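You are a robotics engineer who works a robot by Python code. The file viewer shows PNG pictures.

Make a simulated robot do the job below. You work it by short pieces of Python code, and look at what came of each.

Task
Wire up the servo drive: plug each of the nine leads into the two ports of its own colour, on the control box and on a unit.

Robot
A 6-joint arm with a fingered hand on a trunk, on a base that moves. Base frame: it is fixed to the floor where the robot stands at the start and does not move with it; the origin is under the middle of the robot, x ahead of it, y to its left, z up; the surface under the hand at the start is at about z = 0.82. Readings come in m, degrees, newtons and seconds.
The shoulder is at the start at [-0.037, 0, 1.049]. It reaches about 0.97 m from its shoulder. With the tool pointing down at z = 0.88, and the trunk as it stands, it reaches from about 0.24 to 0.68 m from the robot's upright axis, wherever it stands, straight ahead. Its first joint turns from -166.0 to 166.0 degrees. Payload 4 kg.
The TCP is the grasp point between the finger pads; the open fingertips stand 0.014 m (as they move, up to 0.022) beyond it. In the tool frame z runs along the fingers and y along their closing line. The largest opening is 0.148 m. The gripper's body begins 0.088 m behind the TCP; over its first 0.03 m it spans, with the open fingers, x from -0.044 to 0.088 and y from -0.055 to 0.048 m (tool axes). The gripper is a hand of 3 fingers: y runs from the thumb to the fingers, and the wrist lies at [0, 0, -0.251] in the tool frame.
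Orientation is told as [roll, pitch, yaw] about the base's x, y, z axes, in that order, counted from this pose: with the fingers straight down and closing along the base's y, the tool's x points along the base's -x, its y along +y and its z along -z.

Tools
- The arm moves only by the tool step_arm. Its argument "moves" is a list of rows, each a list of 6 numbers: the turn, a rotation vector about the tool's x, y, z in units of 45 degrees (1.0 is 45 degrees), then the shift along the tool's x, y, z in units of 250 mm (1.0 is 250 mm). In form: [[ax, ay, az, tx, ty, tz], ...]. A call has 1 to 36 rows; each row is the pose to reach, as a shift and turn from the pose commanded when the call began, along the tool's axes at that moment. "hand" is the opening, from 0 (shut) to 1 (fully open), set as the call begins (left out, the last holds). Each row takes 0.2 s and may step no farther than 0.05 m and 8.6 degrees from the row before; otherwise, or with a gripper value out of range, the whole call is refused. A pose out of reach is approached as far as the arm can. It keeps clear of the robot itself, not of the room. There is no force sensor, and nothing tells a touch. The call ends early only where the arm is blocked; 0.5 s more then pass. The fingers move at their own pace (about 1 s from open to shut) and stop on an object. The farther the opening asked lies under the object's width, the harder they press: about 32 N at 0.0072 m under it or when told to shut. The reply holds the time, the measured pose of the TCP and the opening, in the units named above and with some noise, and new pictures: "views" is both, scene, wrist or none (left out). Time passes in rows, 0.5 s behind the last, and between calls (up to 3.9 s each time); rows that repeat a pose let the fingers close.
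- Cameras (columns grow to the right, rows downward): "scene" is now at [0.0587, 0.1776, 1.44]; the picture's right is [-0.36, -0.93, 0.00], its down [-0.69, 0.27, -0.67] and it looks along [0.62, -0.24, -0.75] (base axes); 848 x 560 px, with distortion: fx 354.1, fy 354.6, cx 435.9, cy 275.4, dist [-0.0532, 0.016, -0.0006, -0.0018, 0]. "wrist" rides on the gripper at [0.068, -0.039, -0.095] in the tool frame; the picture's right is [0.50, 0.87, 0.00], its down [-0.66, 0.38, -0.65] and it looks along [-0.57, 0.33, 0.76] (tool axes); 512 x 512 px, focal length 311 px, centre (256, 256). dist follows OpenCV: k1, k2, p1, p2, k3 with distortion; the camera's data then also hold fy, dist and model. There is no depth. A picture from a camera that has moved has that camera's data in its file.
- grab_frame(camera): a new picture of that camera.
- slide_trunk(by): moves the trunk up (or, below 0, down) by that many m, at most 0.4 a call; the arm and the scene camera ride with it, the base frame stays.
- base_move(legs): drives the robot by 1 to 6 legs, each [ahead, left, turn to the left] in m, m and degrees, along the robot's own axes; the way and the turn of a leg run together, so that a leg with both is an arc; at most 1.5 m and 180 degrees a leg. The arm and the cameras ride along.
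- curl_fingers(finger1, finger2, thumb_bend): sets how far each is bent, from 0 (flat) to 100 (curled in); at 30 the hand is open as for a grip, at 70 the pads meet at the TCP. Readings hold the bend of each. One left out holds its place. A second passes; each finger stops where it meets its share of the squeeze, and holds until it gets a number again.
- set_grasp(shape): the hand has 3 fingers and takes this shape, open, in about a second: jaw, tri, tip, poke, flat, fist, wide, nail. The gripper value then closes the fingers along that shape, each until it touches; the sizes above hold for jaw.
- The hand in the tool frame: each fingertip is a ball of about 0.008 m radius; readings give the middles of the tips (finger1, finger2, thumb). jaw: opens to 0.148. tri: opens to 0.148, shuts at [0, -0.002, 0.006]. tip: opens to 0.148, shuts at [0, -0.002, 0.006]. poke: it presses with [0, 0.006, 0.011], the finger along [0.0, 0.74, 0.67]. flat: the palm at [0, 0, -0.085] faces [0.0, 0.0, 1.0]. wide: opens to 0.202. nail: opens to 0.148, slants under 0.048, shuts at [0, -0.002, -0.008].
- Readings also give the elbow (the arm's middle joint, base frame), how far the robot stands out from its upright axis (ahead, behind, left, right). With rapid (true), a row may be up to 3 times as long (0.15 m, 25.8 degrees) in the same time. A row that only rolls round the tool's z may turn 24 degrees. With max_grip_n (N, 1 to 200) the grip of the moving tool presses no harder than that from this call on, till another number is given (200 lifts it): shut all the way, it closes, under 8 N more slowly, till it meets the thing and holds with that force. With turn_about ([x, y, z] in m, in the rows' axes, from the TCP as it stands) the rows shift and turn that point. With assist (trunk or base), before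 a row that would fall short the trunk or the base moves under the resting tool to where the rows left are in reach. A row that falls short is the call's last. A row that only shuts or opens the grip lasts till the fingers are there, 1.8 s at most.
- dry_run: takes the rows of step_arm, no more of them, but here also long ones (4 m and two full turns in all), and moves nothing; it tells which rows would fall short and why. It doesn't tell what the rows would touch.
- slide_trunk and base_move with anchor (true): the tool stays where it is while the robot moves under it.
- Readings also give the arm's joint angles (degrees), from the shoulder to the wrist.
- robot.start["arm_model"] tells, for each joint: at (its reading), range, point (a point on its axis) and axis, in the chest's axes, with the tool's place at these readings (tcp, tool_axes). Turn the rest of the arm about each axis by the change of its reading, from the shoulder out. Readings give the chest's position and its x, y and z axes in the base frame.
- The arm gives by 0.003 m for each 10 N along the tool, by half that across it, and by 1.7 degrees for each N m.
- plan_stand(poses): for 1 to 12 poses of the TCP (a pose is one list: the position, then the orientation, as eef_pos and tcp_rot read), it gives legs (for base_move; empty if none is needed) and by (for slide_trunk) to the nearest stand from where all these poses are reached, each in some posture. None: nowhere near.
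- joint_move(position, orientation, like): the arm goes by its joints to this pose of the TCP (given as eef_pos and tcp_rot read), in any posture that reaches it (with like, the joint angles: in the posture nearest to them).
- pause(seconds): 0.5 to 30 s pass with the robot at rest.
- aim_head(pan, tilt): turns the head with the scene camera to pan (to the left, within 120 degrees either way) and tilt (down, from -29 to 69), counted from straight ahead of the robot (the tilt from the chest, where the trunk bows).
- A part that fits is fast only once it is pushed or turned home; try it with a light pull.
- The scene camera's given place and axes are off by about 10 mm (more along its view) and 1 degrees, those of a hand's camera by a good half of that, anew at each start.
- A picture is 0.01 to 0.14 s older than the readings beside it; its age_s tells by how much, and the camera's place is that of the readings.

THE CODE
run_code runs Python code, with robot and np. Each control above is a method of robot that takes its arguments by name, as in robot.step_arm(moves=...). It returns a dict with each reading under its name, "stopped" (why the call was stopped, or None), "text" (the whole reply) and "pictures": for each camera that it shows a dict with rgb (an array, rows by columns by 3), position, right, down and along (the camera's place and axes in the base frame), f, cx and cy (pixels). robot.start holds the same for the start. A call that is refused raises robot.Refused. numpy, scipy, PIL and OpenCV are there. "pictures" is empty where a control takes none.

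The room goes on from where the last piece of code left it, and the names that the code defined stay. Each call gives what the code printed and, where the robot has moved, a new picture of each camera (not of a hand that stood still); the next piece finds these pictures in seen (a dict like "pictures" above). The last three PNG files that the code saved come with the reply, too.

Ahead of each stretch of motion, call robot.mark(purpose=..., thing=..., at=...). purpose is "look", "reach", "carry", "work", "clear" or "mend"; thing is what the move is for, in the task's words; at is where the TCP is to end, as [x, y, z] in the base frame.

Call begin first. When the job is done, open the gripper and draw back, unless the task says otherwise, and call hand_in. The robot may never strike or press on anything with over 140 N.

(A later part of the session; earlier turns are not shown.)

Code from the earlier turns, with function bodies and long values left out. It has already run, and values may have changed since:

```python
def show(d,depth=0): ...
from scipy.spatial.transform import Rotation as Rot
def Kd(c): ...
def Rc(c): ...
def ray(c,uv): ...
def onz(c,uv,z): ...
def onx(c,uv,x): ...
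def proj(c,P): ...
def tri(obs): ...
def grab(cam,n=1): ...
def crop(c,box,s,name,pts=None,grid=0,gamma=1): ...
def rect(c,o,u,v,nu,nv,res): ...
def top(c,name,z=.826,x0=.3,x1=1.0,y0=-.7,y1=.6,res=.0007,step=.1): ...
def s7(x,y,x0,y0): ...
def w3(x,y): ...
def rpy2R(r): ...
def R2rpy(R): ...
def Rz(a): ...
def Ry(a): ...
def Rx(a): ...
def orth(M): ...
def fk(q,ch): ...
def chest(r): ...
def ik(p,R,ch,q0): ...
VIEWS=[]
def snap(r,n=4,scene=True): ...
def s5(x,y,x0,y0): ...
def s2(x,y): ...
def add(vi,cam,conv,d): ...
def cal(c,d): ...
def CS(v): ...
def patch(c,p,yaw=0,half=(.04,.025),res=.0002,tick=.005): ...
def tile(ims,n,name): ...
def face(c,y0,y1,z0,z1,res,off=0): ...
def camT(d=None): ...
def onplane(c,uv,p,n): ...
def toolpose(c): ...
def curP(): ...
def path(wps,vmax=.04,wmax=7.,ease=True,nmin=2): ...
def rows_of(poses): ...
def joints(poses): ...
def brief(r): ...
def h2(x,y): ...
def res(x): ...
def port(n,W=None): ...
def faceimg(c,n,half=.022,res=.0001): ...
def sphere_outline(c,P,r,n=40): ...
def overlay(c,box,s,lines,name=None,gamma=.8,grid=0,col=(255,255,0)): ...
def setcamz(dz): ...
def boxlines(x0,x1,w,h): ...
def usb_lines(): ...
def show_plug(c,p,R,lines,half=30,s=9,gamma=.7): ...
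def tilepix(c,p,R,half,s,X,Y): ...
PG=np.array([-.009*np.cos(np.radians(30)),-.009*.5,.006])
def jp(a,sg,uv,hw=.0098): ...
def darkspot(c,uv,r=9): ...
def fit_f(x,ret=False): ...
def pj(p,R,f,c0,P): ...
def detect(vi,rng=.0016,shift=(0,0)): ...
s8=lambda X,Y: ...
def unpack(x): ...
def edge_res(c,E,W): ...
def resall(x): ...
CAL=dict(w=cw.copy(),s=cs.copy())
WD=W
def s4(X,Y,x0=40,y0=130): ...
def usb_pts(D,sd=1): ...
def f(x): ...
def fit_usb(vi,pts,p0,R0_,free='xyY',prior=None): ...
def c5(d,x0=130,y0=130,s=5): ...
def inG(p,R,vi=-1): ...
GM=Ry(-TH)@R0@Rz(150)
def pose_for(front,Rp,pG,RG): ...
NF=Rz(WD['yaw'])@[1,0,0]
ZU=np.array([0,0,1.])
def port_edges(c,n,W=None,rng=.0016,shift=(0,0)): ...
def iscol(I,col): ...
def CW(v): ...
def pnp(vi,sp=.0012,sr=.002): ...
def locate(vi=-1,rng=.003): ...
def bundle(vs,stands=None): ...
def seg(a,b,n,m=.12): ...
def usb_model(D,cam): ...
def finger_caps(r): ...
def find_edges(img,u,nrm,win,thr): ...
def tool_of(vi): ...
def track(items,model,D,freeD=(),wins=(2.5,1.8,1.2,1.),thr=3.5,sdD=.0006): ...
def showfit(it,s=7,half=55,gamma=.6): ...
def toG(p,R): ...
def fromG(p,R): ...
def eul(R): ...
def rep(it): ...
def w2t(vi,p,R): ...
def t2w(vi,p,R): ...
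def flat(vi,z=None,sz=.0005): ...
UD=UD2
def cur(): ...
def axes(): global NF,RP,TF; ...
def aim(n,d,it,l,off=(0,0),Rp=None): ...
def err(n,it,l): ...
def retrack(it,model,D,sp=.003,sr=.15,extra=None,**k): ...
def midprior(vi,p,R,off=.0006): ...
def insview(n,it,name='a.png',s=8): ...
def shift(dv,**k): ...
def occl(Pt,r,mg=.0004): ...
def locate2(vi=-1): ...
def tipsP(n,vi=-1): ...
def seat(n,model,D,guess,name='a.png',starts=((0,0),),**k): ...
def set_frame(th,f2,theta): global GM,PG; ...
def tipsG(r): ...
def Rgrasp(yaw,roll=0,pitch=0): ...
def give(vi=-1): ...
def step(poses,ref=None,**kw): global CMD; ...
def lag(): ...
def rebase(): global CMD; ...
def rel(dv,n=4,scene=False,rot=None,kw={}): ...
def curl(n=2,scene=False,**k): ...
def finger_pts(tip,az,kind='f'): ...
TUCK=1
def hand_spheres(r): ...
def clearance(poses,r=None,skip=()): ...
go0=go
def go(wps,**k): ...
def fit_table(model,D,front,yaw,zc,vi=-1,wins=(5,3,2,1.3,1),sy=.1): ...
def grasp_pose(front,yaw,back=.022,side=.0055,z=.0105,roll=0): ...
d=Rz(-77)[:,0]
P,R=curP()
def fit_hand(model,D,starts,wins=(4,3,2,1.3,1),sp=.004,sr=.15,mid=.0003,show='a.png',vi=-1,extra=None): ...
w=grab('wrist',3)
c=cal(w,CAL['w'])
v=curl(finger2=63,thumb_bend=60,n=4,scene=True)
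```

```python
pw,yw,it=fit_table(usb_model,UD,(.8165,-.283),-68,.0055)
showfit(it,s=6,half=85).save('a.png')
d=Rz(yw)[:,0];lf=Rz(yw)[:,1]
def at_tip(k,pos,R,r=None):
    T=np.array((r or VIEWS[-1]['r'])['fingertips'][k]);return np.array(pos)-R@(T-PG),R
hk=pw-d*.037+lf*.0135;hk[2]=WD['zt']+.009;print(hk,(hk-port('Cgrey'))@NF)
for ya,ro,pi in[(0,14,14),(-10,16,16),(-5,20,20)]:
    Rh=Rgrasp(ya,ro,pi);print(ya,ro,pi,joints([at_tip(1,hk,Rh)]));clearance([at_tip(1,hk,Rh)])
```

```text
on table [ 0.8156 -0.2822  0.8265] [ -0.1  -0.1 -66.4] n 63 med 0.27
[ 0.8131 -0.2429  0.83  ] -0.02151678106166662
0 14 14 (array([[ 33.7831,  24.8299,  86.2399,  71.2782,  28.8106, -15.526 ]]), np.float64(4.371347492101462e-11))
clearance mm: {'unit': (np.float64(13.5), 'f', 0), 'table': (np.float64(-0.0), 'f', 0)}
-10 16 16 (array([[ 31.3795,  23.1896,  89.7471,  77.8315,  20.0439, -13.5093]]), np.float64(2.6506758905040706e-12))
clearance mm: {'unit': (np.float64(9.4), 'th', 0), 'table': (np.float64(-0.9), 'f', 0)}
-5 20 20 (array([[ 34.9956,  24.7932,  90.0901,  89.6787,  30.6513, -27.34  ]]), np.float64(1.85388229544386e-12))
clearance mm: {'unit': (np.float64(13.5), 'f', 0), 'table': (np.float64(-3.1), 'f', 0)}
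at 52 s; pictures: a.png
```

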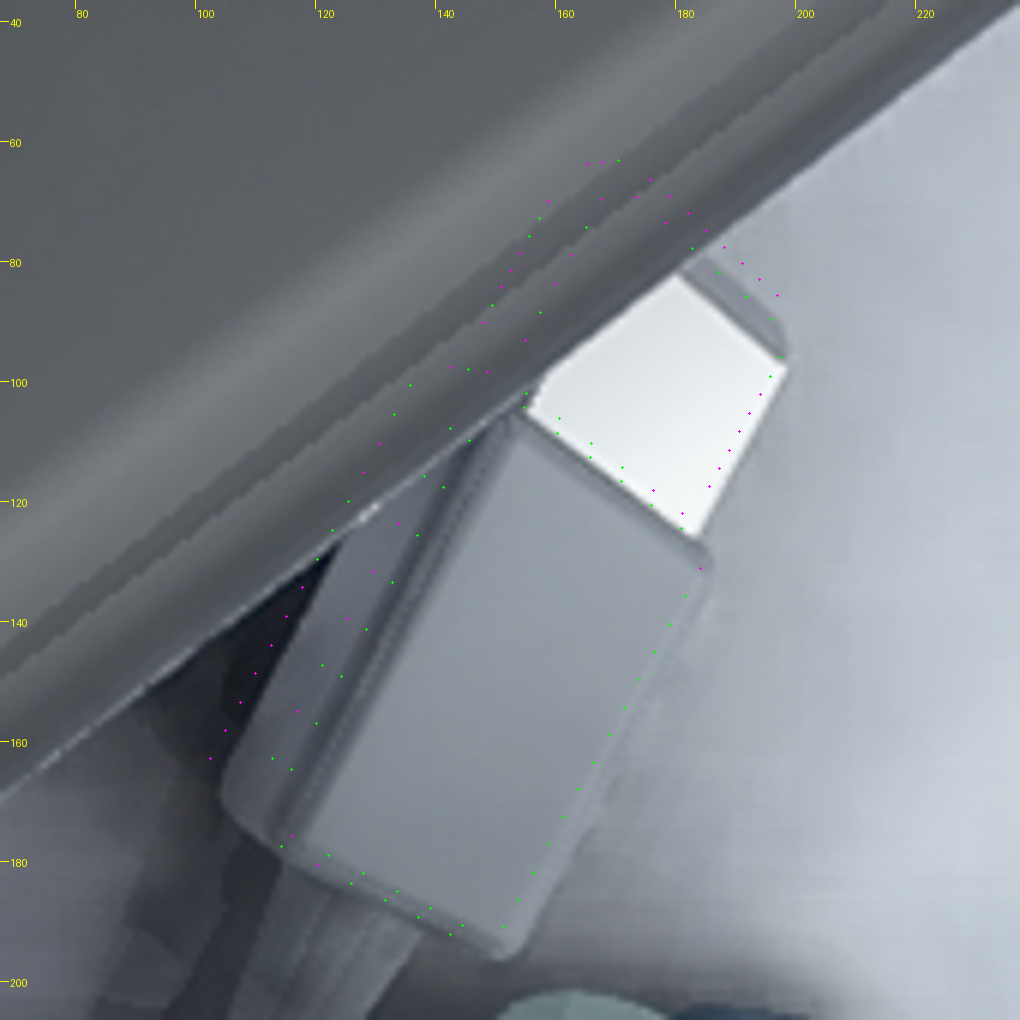

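```python
c=CW(VIEWS[-1]);Q=onz(c,[(80+(X-75)/6,40+(Y-21)/6) for X,Y in[(712,555),(520,945),(300,845),(515,425)]],.832);print(Q,Q.mean(0))
pc=Q.mean(0);Rh=Rgrasp(-22,14,6)
zt=WD['zt']+.011+.008
P,R=curP()
wp=[(P+ZU*.02-NF*.002,R),at_tip(1,[.785,-.275,.868],Rgrasp(-45,10,3)),at_tip(1,[pc[0],pc[1],.856],Rh),at_tip(1,[pc[0],pc[1],zt+.004],Rh)]
go(wp,run=False,vmax=.025);
robot.mark(purpose='mend',thing='grey lead, second plug',at=[float(x) for x in wp[-1][0]])
```

```text
[[ 0.8087 -0.2842  0.832 ]
 [ 0.7979 -0.2626  0.832 ]
 [ 0.8093 -0.2568  0.832 ]
 [ 0.8194 -0.2786  0.832 ]] [ 0.8088 -0.2706  0.832 ]
clearance mm: {'unit': (np.float64(-2.9), 'cam', 11), 'table': (np.float64(6.9), 'f', 0)}
12 rows; q min [ 20.  25.  52. -34.  25.  55.] max [ 29.  38.  77.  16.  72. 135.] end [29. 26. 77. 16. 25. 55.] err 0.0
at 52 s; pictures: none, as the robot has not moved
```

```python
Rh=Rgrasp(-14,16,6)
wp=[(P+ZU*.02-NF*.002,R),at_tip(1,[.775,-.277,.866],Rgrasp(-40,12,3)),at_tip(1,[pc[0]-.002,pc[1],.856],Rh),at_tip(1,[pc[0],pc[1],zt+.004],Rh)]
o=clearance(path(wp,vmax=.025))
assert o['unit'][0]>.004
v=go0(wp,vmax=.025)
tp,tR=cur();print(tp+np.array(v['r']['fingertips'])@tR.T)
pw,yw,it=fit_table(usb_model,UD,(.8145,-.282),-65,.0055)
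showfit(it,s=6,half=85).save('a.png')
```

```text
clearance mm: {'unit': (np.float64(8.7), 'th', 12), 'table': (np.float64(7.0), 'f', 0)}
13 rows; q min [ 20.  23.  52. -34.  28.  32.] max [ 32.  38.  77.  35.  72. 135.] end [32. 26. 77. 35. 29. 32.] err 0.0
locate 34 {} (array([0., 0., 0.]), array([0., 0., 0.]), None)
miss mm [0.4 0.4 0.8] deg [ 0.1  0.1 -0. ] lag [0.4 0.4 0.8] tips [[-3.9, -18.4, -0.6], [-0.3, 16.3, -1.1]]
[[ 0.7765 -0.242   0.8786]
 [ 0.808  -0.2697  0.8447]
 [ 0.8187 -0.2379  0.8542]]
on table [ 0.8127 -0.2825  0.8265] [ -0.    0.  -70.1] n 42 med 0.33
at 55 s; pictures: scene, wrist, a.png
```

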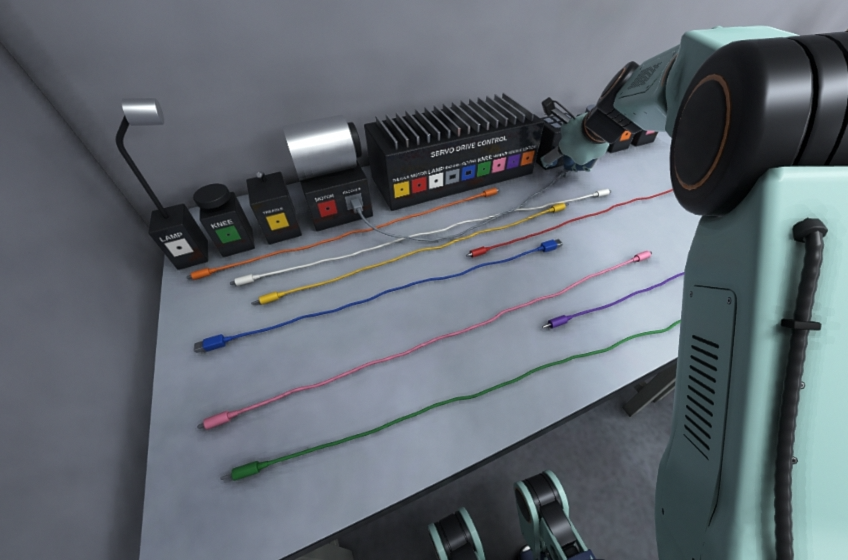

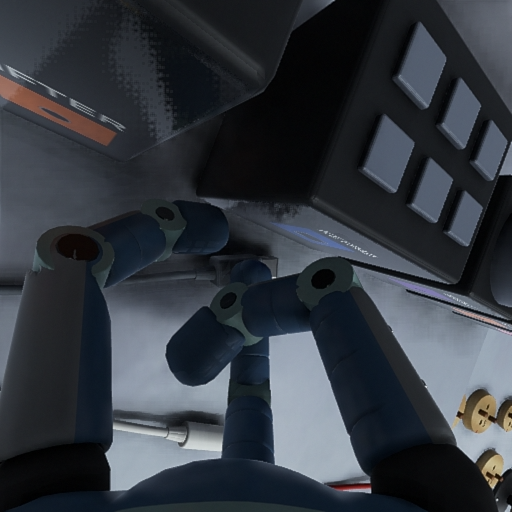

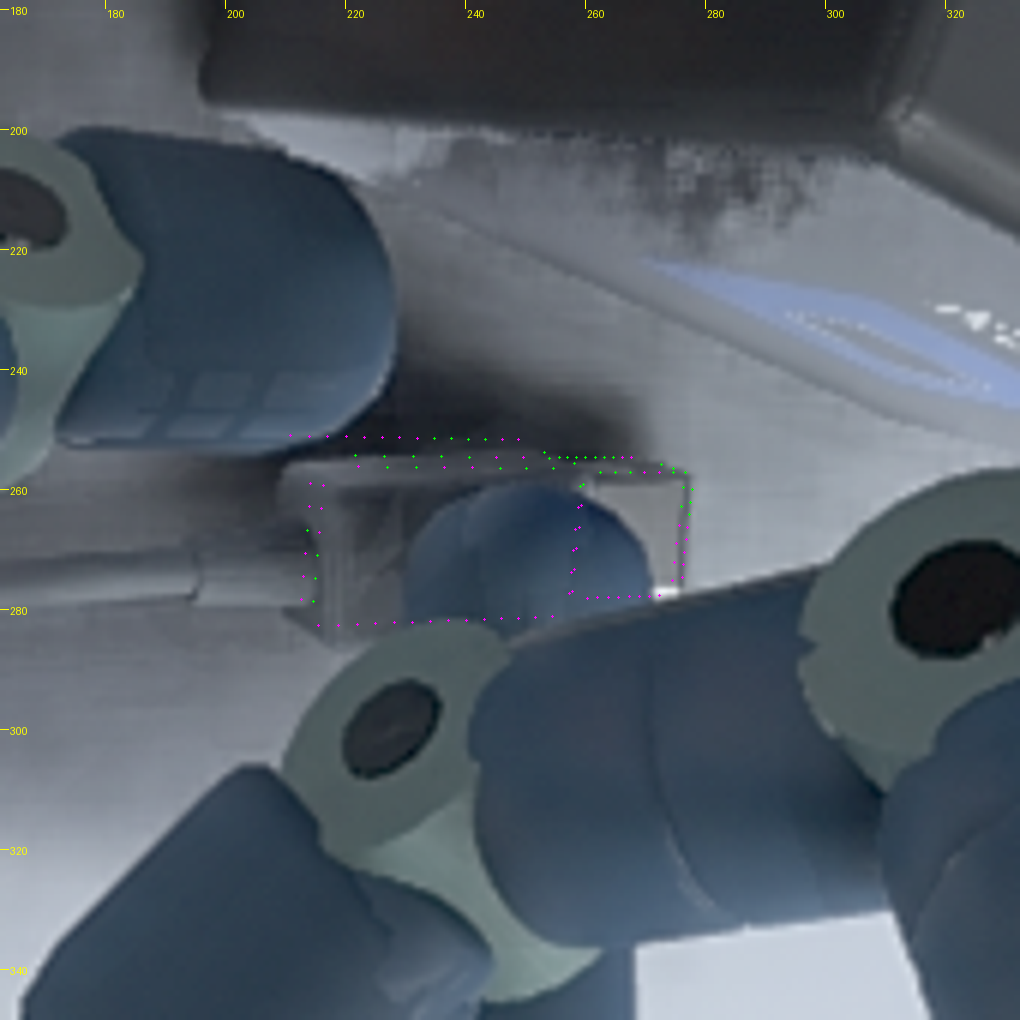

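```python
g=globals()
v=VIEWS[-1]
print(v['r'])
crop(v['w'],(0,0,512,512),2,'a.png',gamma=.7,grid=50)
s=grab('scene',4)
crop(s,(0,0,848,560),2,'b.png',gamma=.8,grid=50)
top(cal(s,CAL['s']),'c.png')
```

```text
{'stopped': None, 'clock': 55.2, 'eef_pos': [0.818, -0.2568, 0.8566], 'tcp_rot': [16.3, 37.7, -170.2], 'finger_gap': 0.0348, 'shape': 'fingers', 'bend': [100.0, 63.0, 61.0], 'fingertips': [[-0.0177, -0.0094, -0.0459], [-0.0176, 0.01, 0.0045], [0.0008, -0.019, -0.0016]], 'joint angles': [32.3, 25.9, 0.0, 76.8, 34.4, 29.4, 31.7], 'elbow': [0.3902, -0.0242, 1.1549], "joints allow a turn about the tool's z of": [140.0, -200.0], 'trunk travel left (down, up)': [-0.04, 0.277], 'robot x, y, heading': [0.1661, 0.079, -0.2], 'stands out': [0.664, 0.313, 0.356, 0.374], 'chest position': [0.1198, 0.0814, 0.891], 'chest axes': [[0.971, -0.0056, -0.2391], [0.0057, 1.0, 0.0], [0.2391, -0.0014, 0.971]], 'head pan, tilt': [-21.4, 48.2]}
at 55 s; pictures: a.png, b.png, c.png
```

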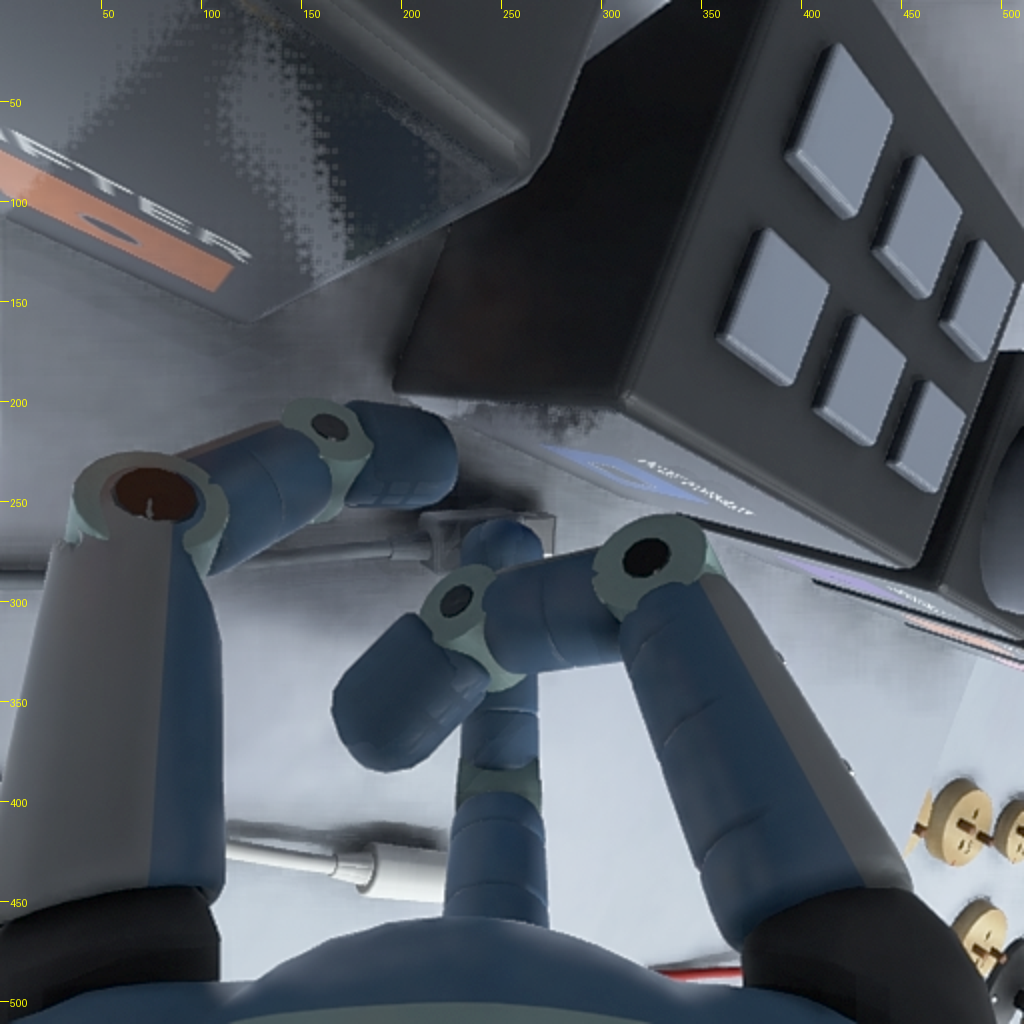

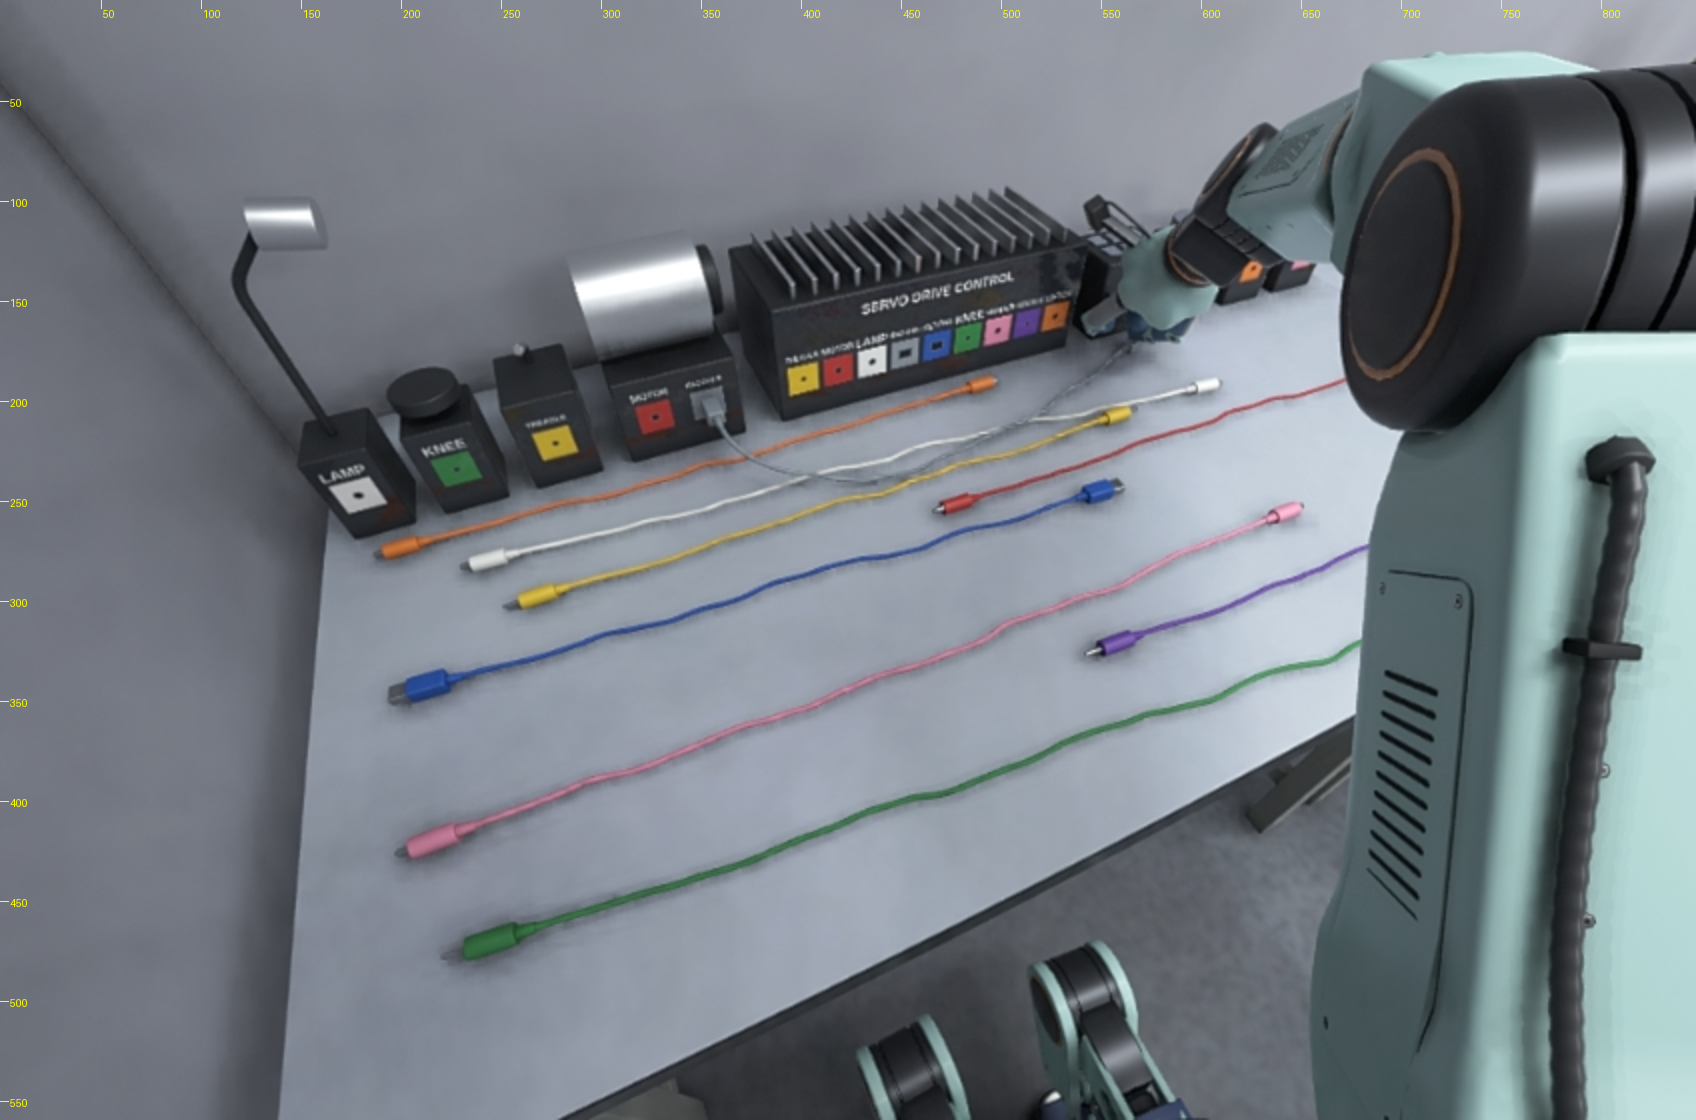

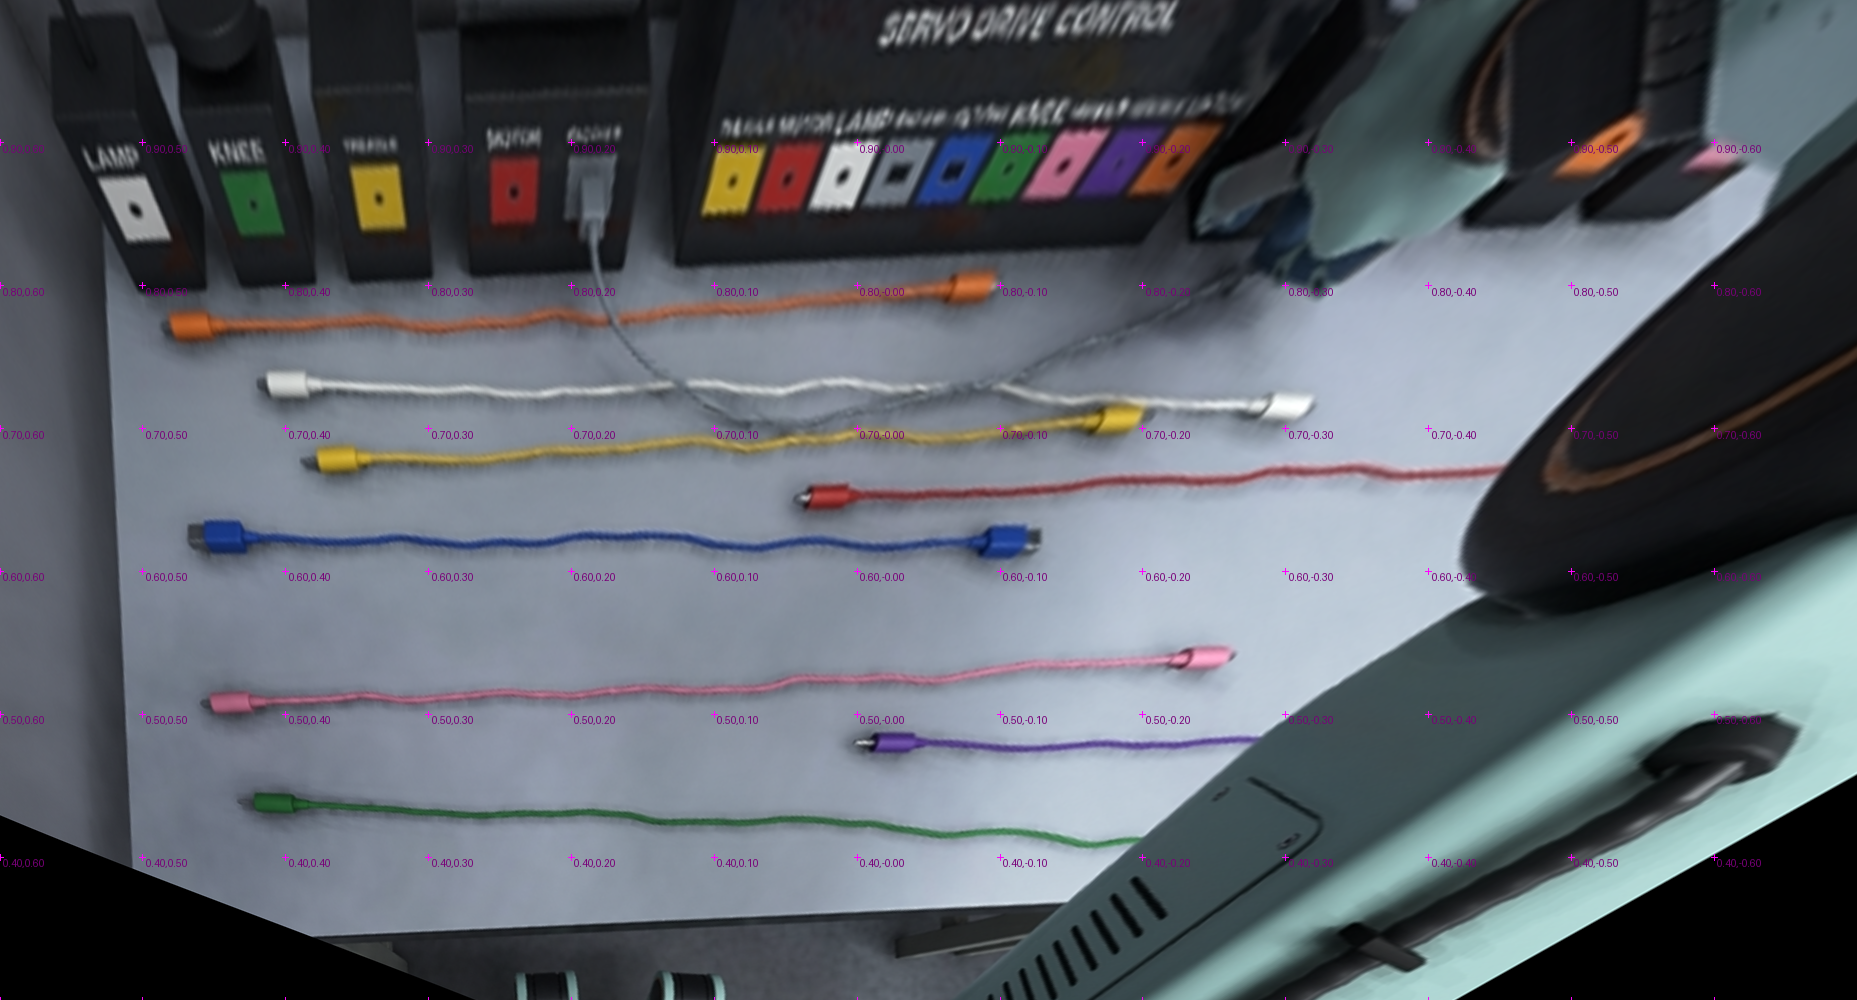

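```python
print(pc,zt,eul(Rh@GM.T))
robot.mark(purpose='mend',thing='grey lead, free plug (drag it clear of the keypad)',at=[0.762,-0.252,0.85])
p1=at_tip(1,[0.8098,-0.2703,0.8378],Rh);p2=at_tip(1,[0.752,-0.266,0.8378],Rh)
P0_,_=curP()
poses=[((P0_+p1[0])/2,Rh),p1,p1]+[(p1[0]+(p2[0]-p1[0])*t,Rh) for t in (.05,.17,.33,.5,.67,.83,.95,1)]
clearance(poses)
r=step(poses);v=snap(r);locate();brief(r)
tp,tR=cur();print('tip',tp+tR@np.array(r['fingertips'][1]),'lag',lag())
crop(v['w'],(100,150,400,450),3,'a.png',gamma=.7,grid=50)
top(CS(v),'c.png',x0=.6,x1=.9,y0=-.45,y1=.25,res=.0005,step=.05)
```

```text
[ 0.8088 -0.2706  0.832 ] 0.84 [ 16.  -6. -14.]
clearance mm: {'unit': (np.float64(6.0), 'th', 1), 'table': (np.float64(8.8), 'f', 1)}
locate 35 {'Ublue': 2, 'Uorange': 2, 'Upurple': 8} (array([ 0.63, -0.2 ,  0.86]), array([ 0.01,  0.02, -0.01]), 0.07)
{'clock': 57.7, 'stopped': None, 'eef_pos': [0.76, -0.2525, 0.8509], 'tcp_rot': [16.3, 37.8, -170.2], 'bend': [100.0, 63.0, 61.0], 'fingertips': [[-0.0177, -0.0094, -0.0459], [-0.0188, 0.0114, 0.0059], [0.0008, -0.019, -0.0016]], 'joint angles': [35.5, 19.0, 0.0, 90.5, 46.5, 26.1, 17.0]}
tip [ 0.7514 -0.2686  0.8383] lag [-0.2 -0.3  2.9]
at 58 s; pictures: scene, wrist, a.png, c.png
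```

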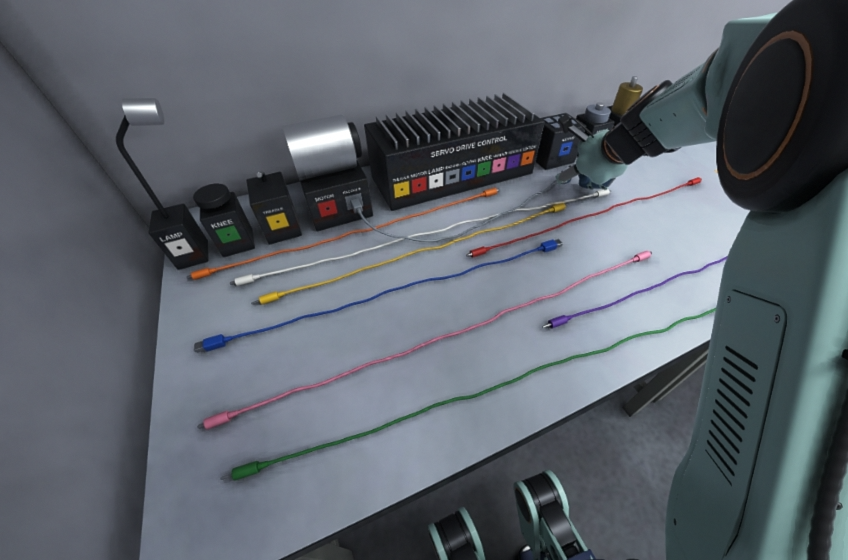

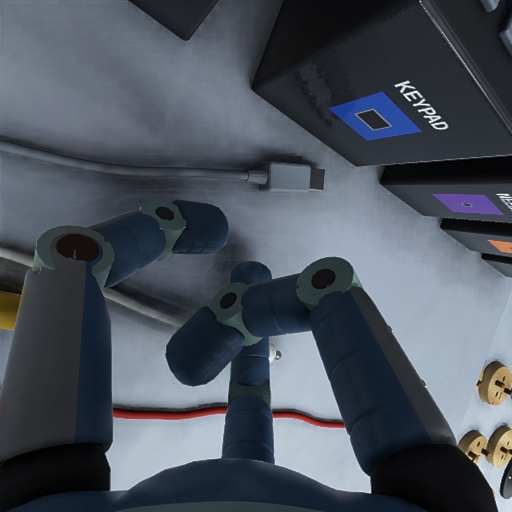

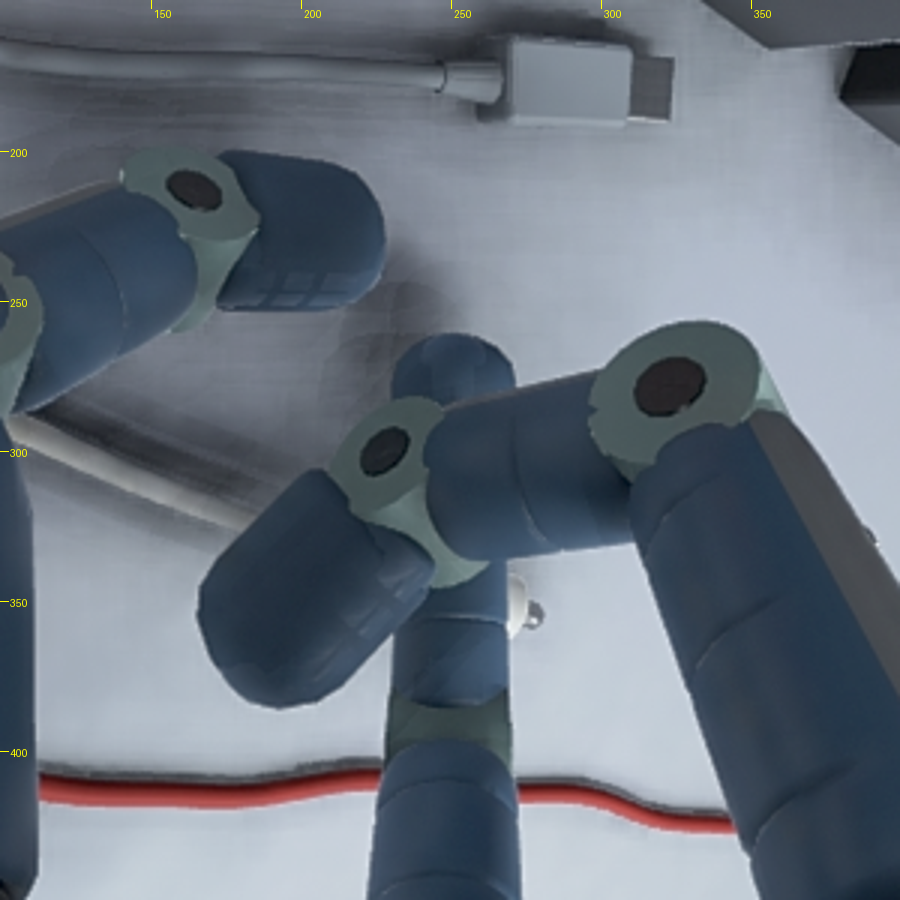

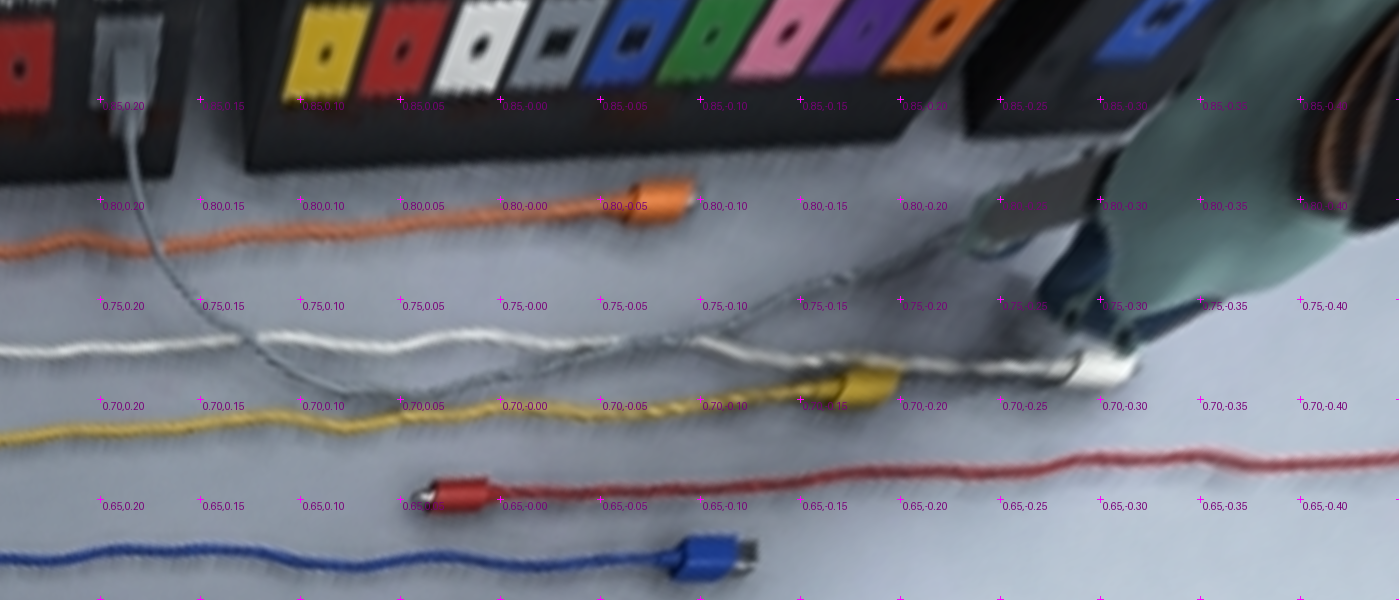

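```python
c=CW(VIEWS[-1]);print(onz(c,[310,178],.832),onz(c,[270,177],.832))
pw,yw,it=fit_table(usb_model,UD,(0.8135,-0.2825),-66,.0055)
showfit(it,s=8,half=55).save('a.png')
for vi in (33,34):
    try:
        print(vi,VIEWS[vi]['r']['fingertips'],tool_of(vi)[0])
    except Exception as e: print(e)
print(np.round(np.array([onz(c,u,.821) for u in [(251,90),(356,166),(381,166),(505,163)]]),4))
crop(c,(200,130,360,230),7,'b.png',gamma=.6,grid=20)
```

```text
[ 0.8118 -0.2835  0.832 ] [ 0.8004 -0.2607  0.832 ]
on table [ 0.8127 -0.2835  0.8265] [ -0.1   0.  -66.1] n 90 med 0.31
33 [[-0.0177, -0.0094, -0.0459], [-0.0167, 0.0104, 0.0052], [0.0005, -0.0156, -0.0019]] [ 0.7557 -0.2795  0.8375]
34 [[-0.0177, -0.0094, -0.0459], [-0.0176, 0.01, 0.0045], [0.0008, -0.019, -0.0016]] [ 0.819  -0.2569  0.8567]
[[ 0.8357 -0.2376  0.821 ]
 [ 0.84   -0.3207  0.821 ]
 [ 0.8513 -0.3413  0.821 ]
 [ 0.9357 -0.4898  0.821 ]]
at 58 s; pictures: a.png, b.png
```

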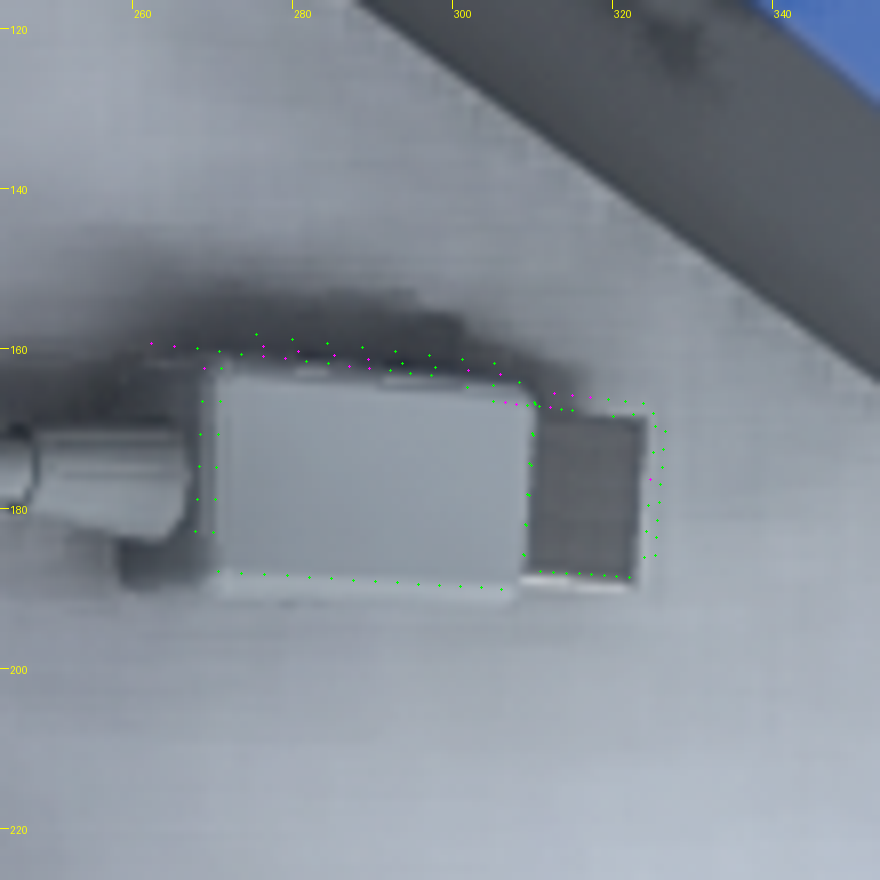

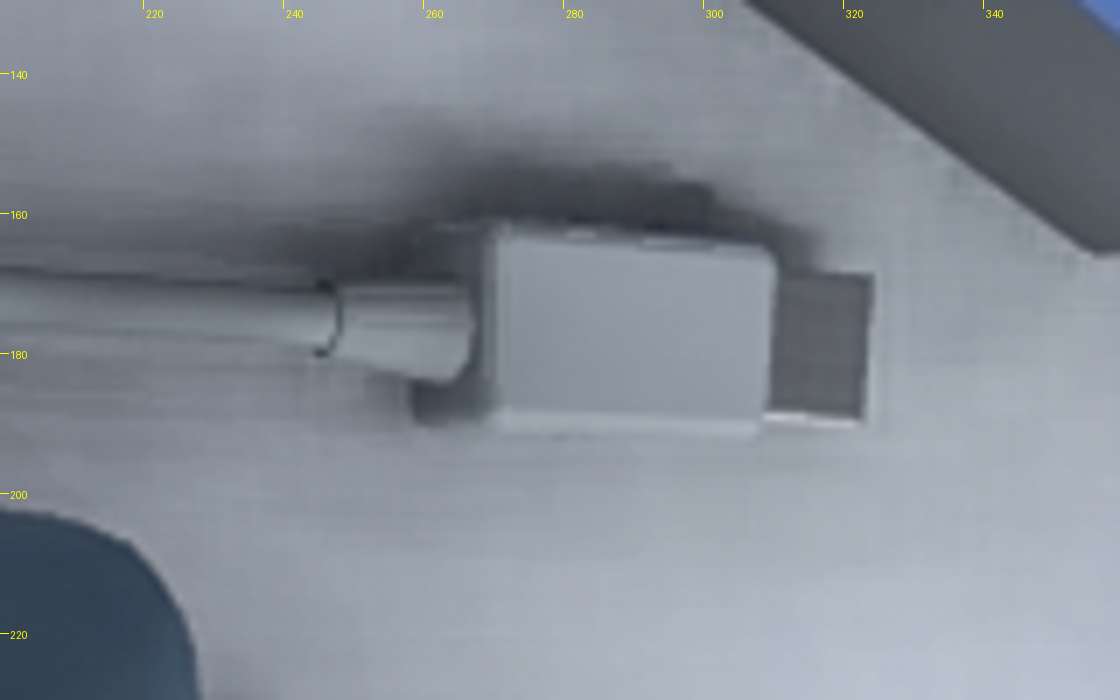

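```python
import io,contextlib
def quiet(f,*a,**k):
    with contextlib.redirect_stdout(io.StringIO()): return f(*a,**k)
fr=np.array([0.8127,-0.2835,.8265]);Rg=Rz(-66)
def plugdist(P,R,r=None):
    C,rad,nm=hand_spheres(r or VIEWS[-1]['r']);Q=(P+(C-PG)@R.T-fr)@Rg
    def bx(a,b): return np.linalg.norm(np.maximum(0,np.maximum(np.array(a)-Q,Q-np.array(b))),axis=1)
    d=np.min([bx((-.0264,-.0073,-.0055),(0,.0073,.0055)),bx((0,-.006,-.004),(.013,.006,.004)),bx((-.038,-.0035,-.0035),(-.0264,.0035,.0035)),bx((-.12,-.002,-.005),(-.038,.002,.002))],0)-rad
    return d,nm
C,rad,nm=hand_spheres(VIEWS[-1]['r']);print(np.c_[(C-PG)@GM.T*1000,rad*1000].round(0)[:12])
for s_,zz in[(.016,.835),(.020,.835),(.023,.834),(.034,.832)]:
    B=[]
    lat=.0073+.008+.001 if s_<.027 else .0035+.008+.002
    tp_=fr+Rg@[-s_,lat,0];tp_[2]=zz
    for ya in range(-15,31,5):
        for ro in range(-10,21,5):
            for pi in range(0,41,5):
                R=Rgrasp(ya,ro,pi);P,_=at_tip(1,tp_,R);o=quiet(clearance,[(P,R)]);d,nm=plugdist(P,R);d[6]=1;d[7]+=.002
                B.append((round(min(o['unit'][0],d.min()+.002,o['table'][0]+.002)*1000,1),ya,ro,pi,o['unit'][1],round(o['unit'][0]*1000,1),round(d.min()*1000,1),nm[d.argmin()],round(o['table'][0]*1000,1)))
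    print(s_,tp_);[print('  ',b) for b in sorted(B)[::-1][:5]]
```

```text
[[ -0.  16.  -1.   8.]
 [ -6.  26.  -1.  10.]
 [-11.  36.  -1.  10.]
 [-21.  44.   7.  10.]
 [-31.  52.  15.  12.]
 [-44.  54.  38.  11.]
 [ -4. -21.  -2.   8.]
 [-12. -26.   3.  10.]
 [-21. -32.   7.  10.]
 [-34. -32.  19.  10.]
 [-46. -32.  31.  12.]
 [-58. -21.  52.  11.]]
0.016 [ 0.8211 -0.2623  0.835 ]
   (np.float64(1.9), 20, -5, 0, 'tuck', np.float64(5.6), np.float64(0.1), 'f', np.float64(-0.1))
   (np.float64(1.9), 15, -5, 0, 'tuck', np.float64(3.1), np.float64(0.1), 'f', np.float64(-0.1))
   (np.float64(1.6), 20, 0, 0, 'tuck', np.float64(2.0), np.float64(-0.4), 'f', np.float64(4.8))
   (np.float64(1.2), 30, 5, 0, 'tuck', np.float64(3.8), np.float64(-0.8), 'f', np.float64(6.0))
   (np.float64(1.2), 25, 0, 0, 'tuck', np.float64(4.5), np.float64(-0.8), 'th', np.float64(4.8))
0.02 [ 0.8195 -0.2586  0.835 ]
   (np.float64(1.9), 20, -5, 0, 'f', np.float64(7.9), np.float64(0.1), 'f', np.float64(-0.1))
   (np.float64(1.9), 15, -5, 0, 'tuck', np.float64(6.7), np.float64(0.1), 'f', np.float64(-0.1))
   (np.float64(1.9), 10, -5, 0, 'tuck', np.float64(4.5), np.float64(0.1), 'f', np.float64(-0.1))
   (np.float64(1.9), 5, -5, 0, 'tuck', np.float64(2.3), np.float64(0.1), 'f', np.float64(-0.1))
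   (np.float64(1.6), 20, 0, 0, 'tuck', np.float64(5.0), np.float64(-0.4), 'f', np.float64(4.8))
0.023 [ 0.8182 -0.2559  0.834 ]
   (np.float64(0.9), 20, -5, 0, 'f', np.float64(9.0), np.float64(-0.9), 'f', np.float64(-1.1))
   (np.float64(0.9), 15, -5, 0, 'f', np.float64(9.0), np.float64(-0.9), 'f', np.float64(-1.1))
   (np.float64(0.9), 10, -5, 0, 'tuck', np.float64(7.4), np.float64(-0.9), 'f', np.float64(-1.1))
   (np.float64(0.9), 5, -5, 0, 'tuck', np.float64(5.3), np.float64(-0.9), 'f', np.float64(-1.1))
   (np.float64(0.6), 20, 0, 0, 'tuck', np.float64(7.5), np.float64(-1.4), 'f', np.float64(3.8))
0.034 [ 0.8112 -0.2469  0.832 ]
   (np.float64(0.6), 5, 0, 0, 'tuck', np.float64(10.3), np.float64(-1.4), 'f', np.float64(1.8))
   (np.float64(0.6), 0, 0, 0, 'cam', np.float64(2.9), np.float64(-1.4), 'f', np.float64(1.8))
   (np.float64(0.5), 10, 0, 0, 'tuck', np.float64(11.5), np.float64(-1.5), 'f', np.float64(1.8))
   (np.float64(0.1), 0, 5, 0, 'cam', np.float64(3.9), np.float64(-1.9), 'f', np.float64(3.0))
   (np.float64(-0.1), 15, 0, 0, 'tuck', np.float64(13.1), np.float64(-2.1), 'f', np.float64(1.8))
at 58 s; pictures: none, as the robot has not moved
```

```python
Rk=Rgrasp(12,0,0);tk=fr+Rg@[-.020,.0073+.008+.002,0]
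w=[at_tip(1,[.775,-.264,.850],Rgrasp(-2,9,3)),at_tip(1,[tk[0]-.003,tk[1],.847],Rk)]
ps=go(w,run=False);print([round(plugdist(*p)[0].min()*1000,1) for p in ps])
rebase()
v=go(w,scene=False)
tp,tR=cur();print('tip',tp+tR@np.array(v['r']['fingertips'][1]),tk)
pw,yw,it=fit_table(usb_model,UD,(0.8127,-0.2835),-66,.0055)
showfit(it,s=6,half=75).save('a.png')
```

```text
clearance mm: {'unit': (np.float64(3.3), 'tuck', 6), 'table': (np.float64(11.2), 'f', 0)}
7 rows; q min [31. 19. 75. 34. 27.  3.] max [35. 26. 89. 45. 33. 17.] end [31. 26. 75. 34. 33.  3.] err 0.0
[np.float64(23.3), np.float64(22.8), np.float64(20.8), np.float64(12.4), np.float64(9.7), np.float64(8.3), np.float64(8.7)]
clearance mm: {'unit': (np.float64(3.3), 'tuck', 6), 'table': (np.float64(11.2), 'f', 0)}
7 rows; q min [31. 19. 75. 34. 27.  3.] max [35. 26. 89. 45. 33. 17.] end [31. 26. 75. 34. 33.  3.] err 0.0
locate 36 {'Corange': 8, 'Cpurple': 2} (array([ 0.52, -0.47, -0.6 ]), array([-0.02, -0.01, -0.01]), 0.3)
miss mm [ 1.7  1.3 -1.7] deg [-0.2 -0.1 -0. ] lag [ 1.7  1.3 -1.7] tips [[-3.8, -19.8, -1.7], [-0.3, 16.3, -1.1]]
tip [ 0.8188 -0.2561  0.8453] [ 0.8204 -0.2582  0.8265]
on table [ 0.8116 -0.284   0.8265] [  0.   -0.  -65.2] n 20 med 0.08
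at 59 s; pictures: scene, wrist, a.png
```

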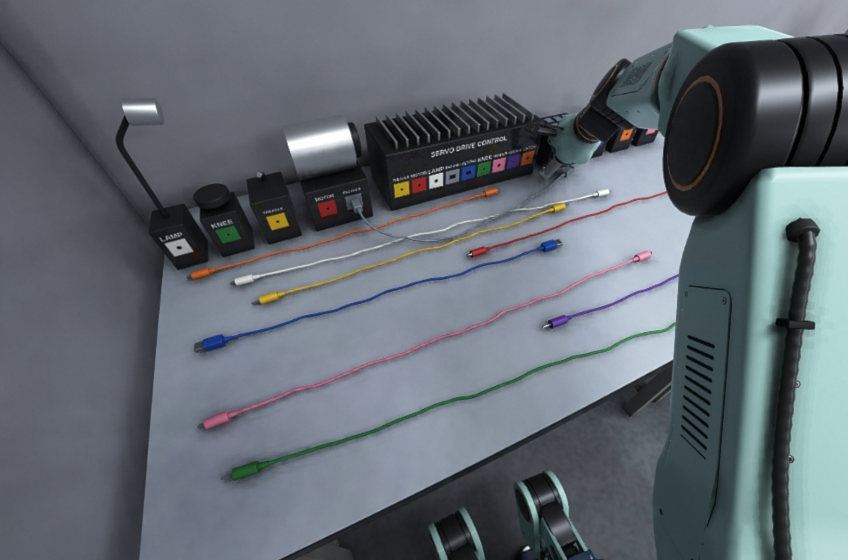

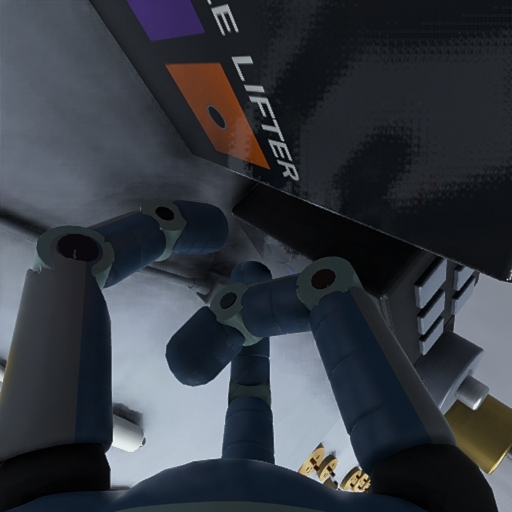

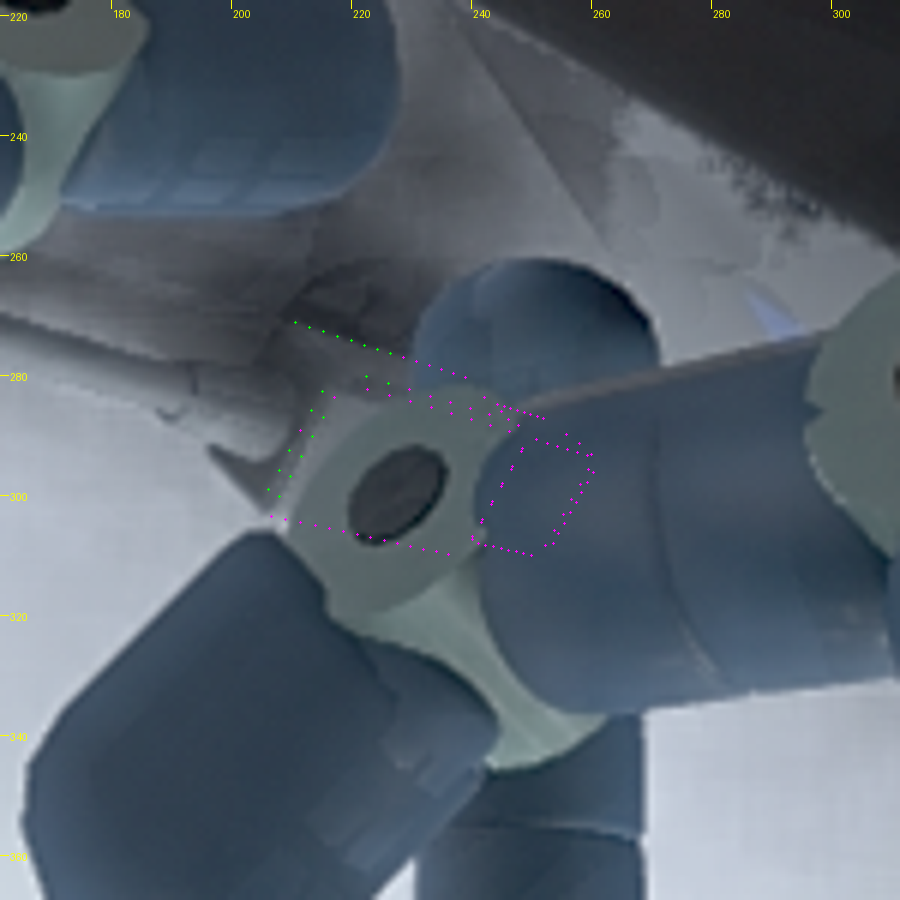

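```python
a=np.array([0.820,-0.2595,.8348]);b=np.array([.764,-.270,.8342])
poses=[at_tip(1,[.8195,-.258,.841],Rk),at_tip(1,a,Rk)]+[at_tip(1,a+(b-a)*t,Rk) for t in (.04,.15,.3,.47,.64,.81,.94,1)]
clearance(poses)
r=step(poses);v=snap(r);locate()
tp,tR=cur();print('tip',tp+tR@np.array(r['fingertips'][1]),'lag',lag(),tipsG(r))
crop(v['w'],(100,150,400,450),3,'a.png',gamma=.7,grid=50)
top(CS(v),'c.png',x0=.6,x1=.9,y0=-.45,y1=.25,res=.0005,step=.05)
```

```text
clearance mm: {'unit': (np.float64(-0.3), 'tuck', 1), 'table': (np.float64(4.0), 'th', 9)}
locate 37 {'Ublue': 2, 'Uorange': 4, 'Upurple': 6} (array([ 1.3 ,  0.07, -0.01]), array([ 0.02,  0.1 , -0.04]), 0.05)
tip [ 0.7638 -0.2696  0.8374] lag [-0.8  0.8 -1.4] [[-37.6  10.5  30.1]
 [ -1.4 -19.3   1.2]
 [ -0.3  16.3  -1.1]]
at 62 s; pictures: scene, wrist, a.png, c.png
```

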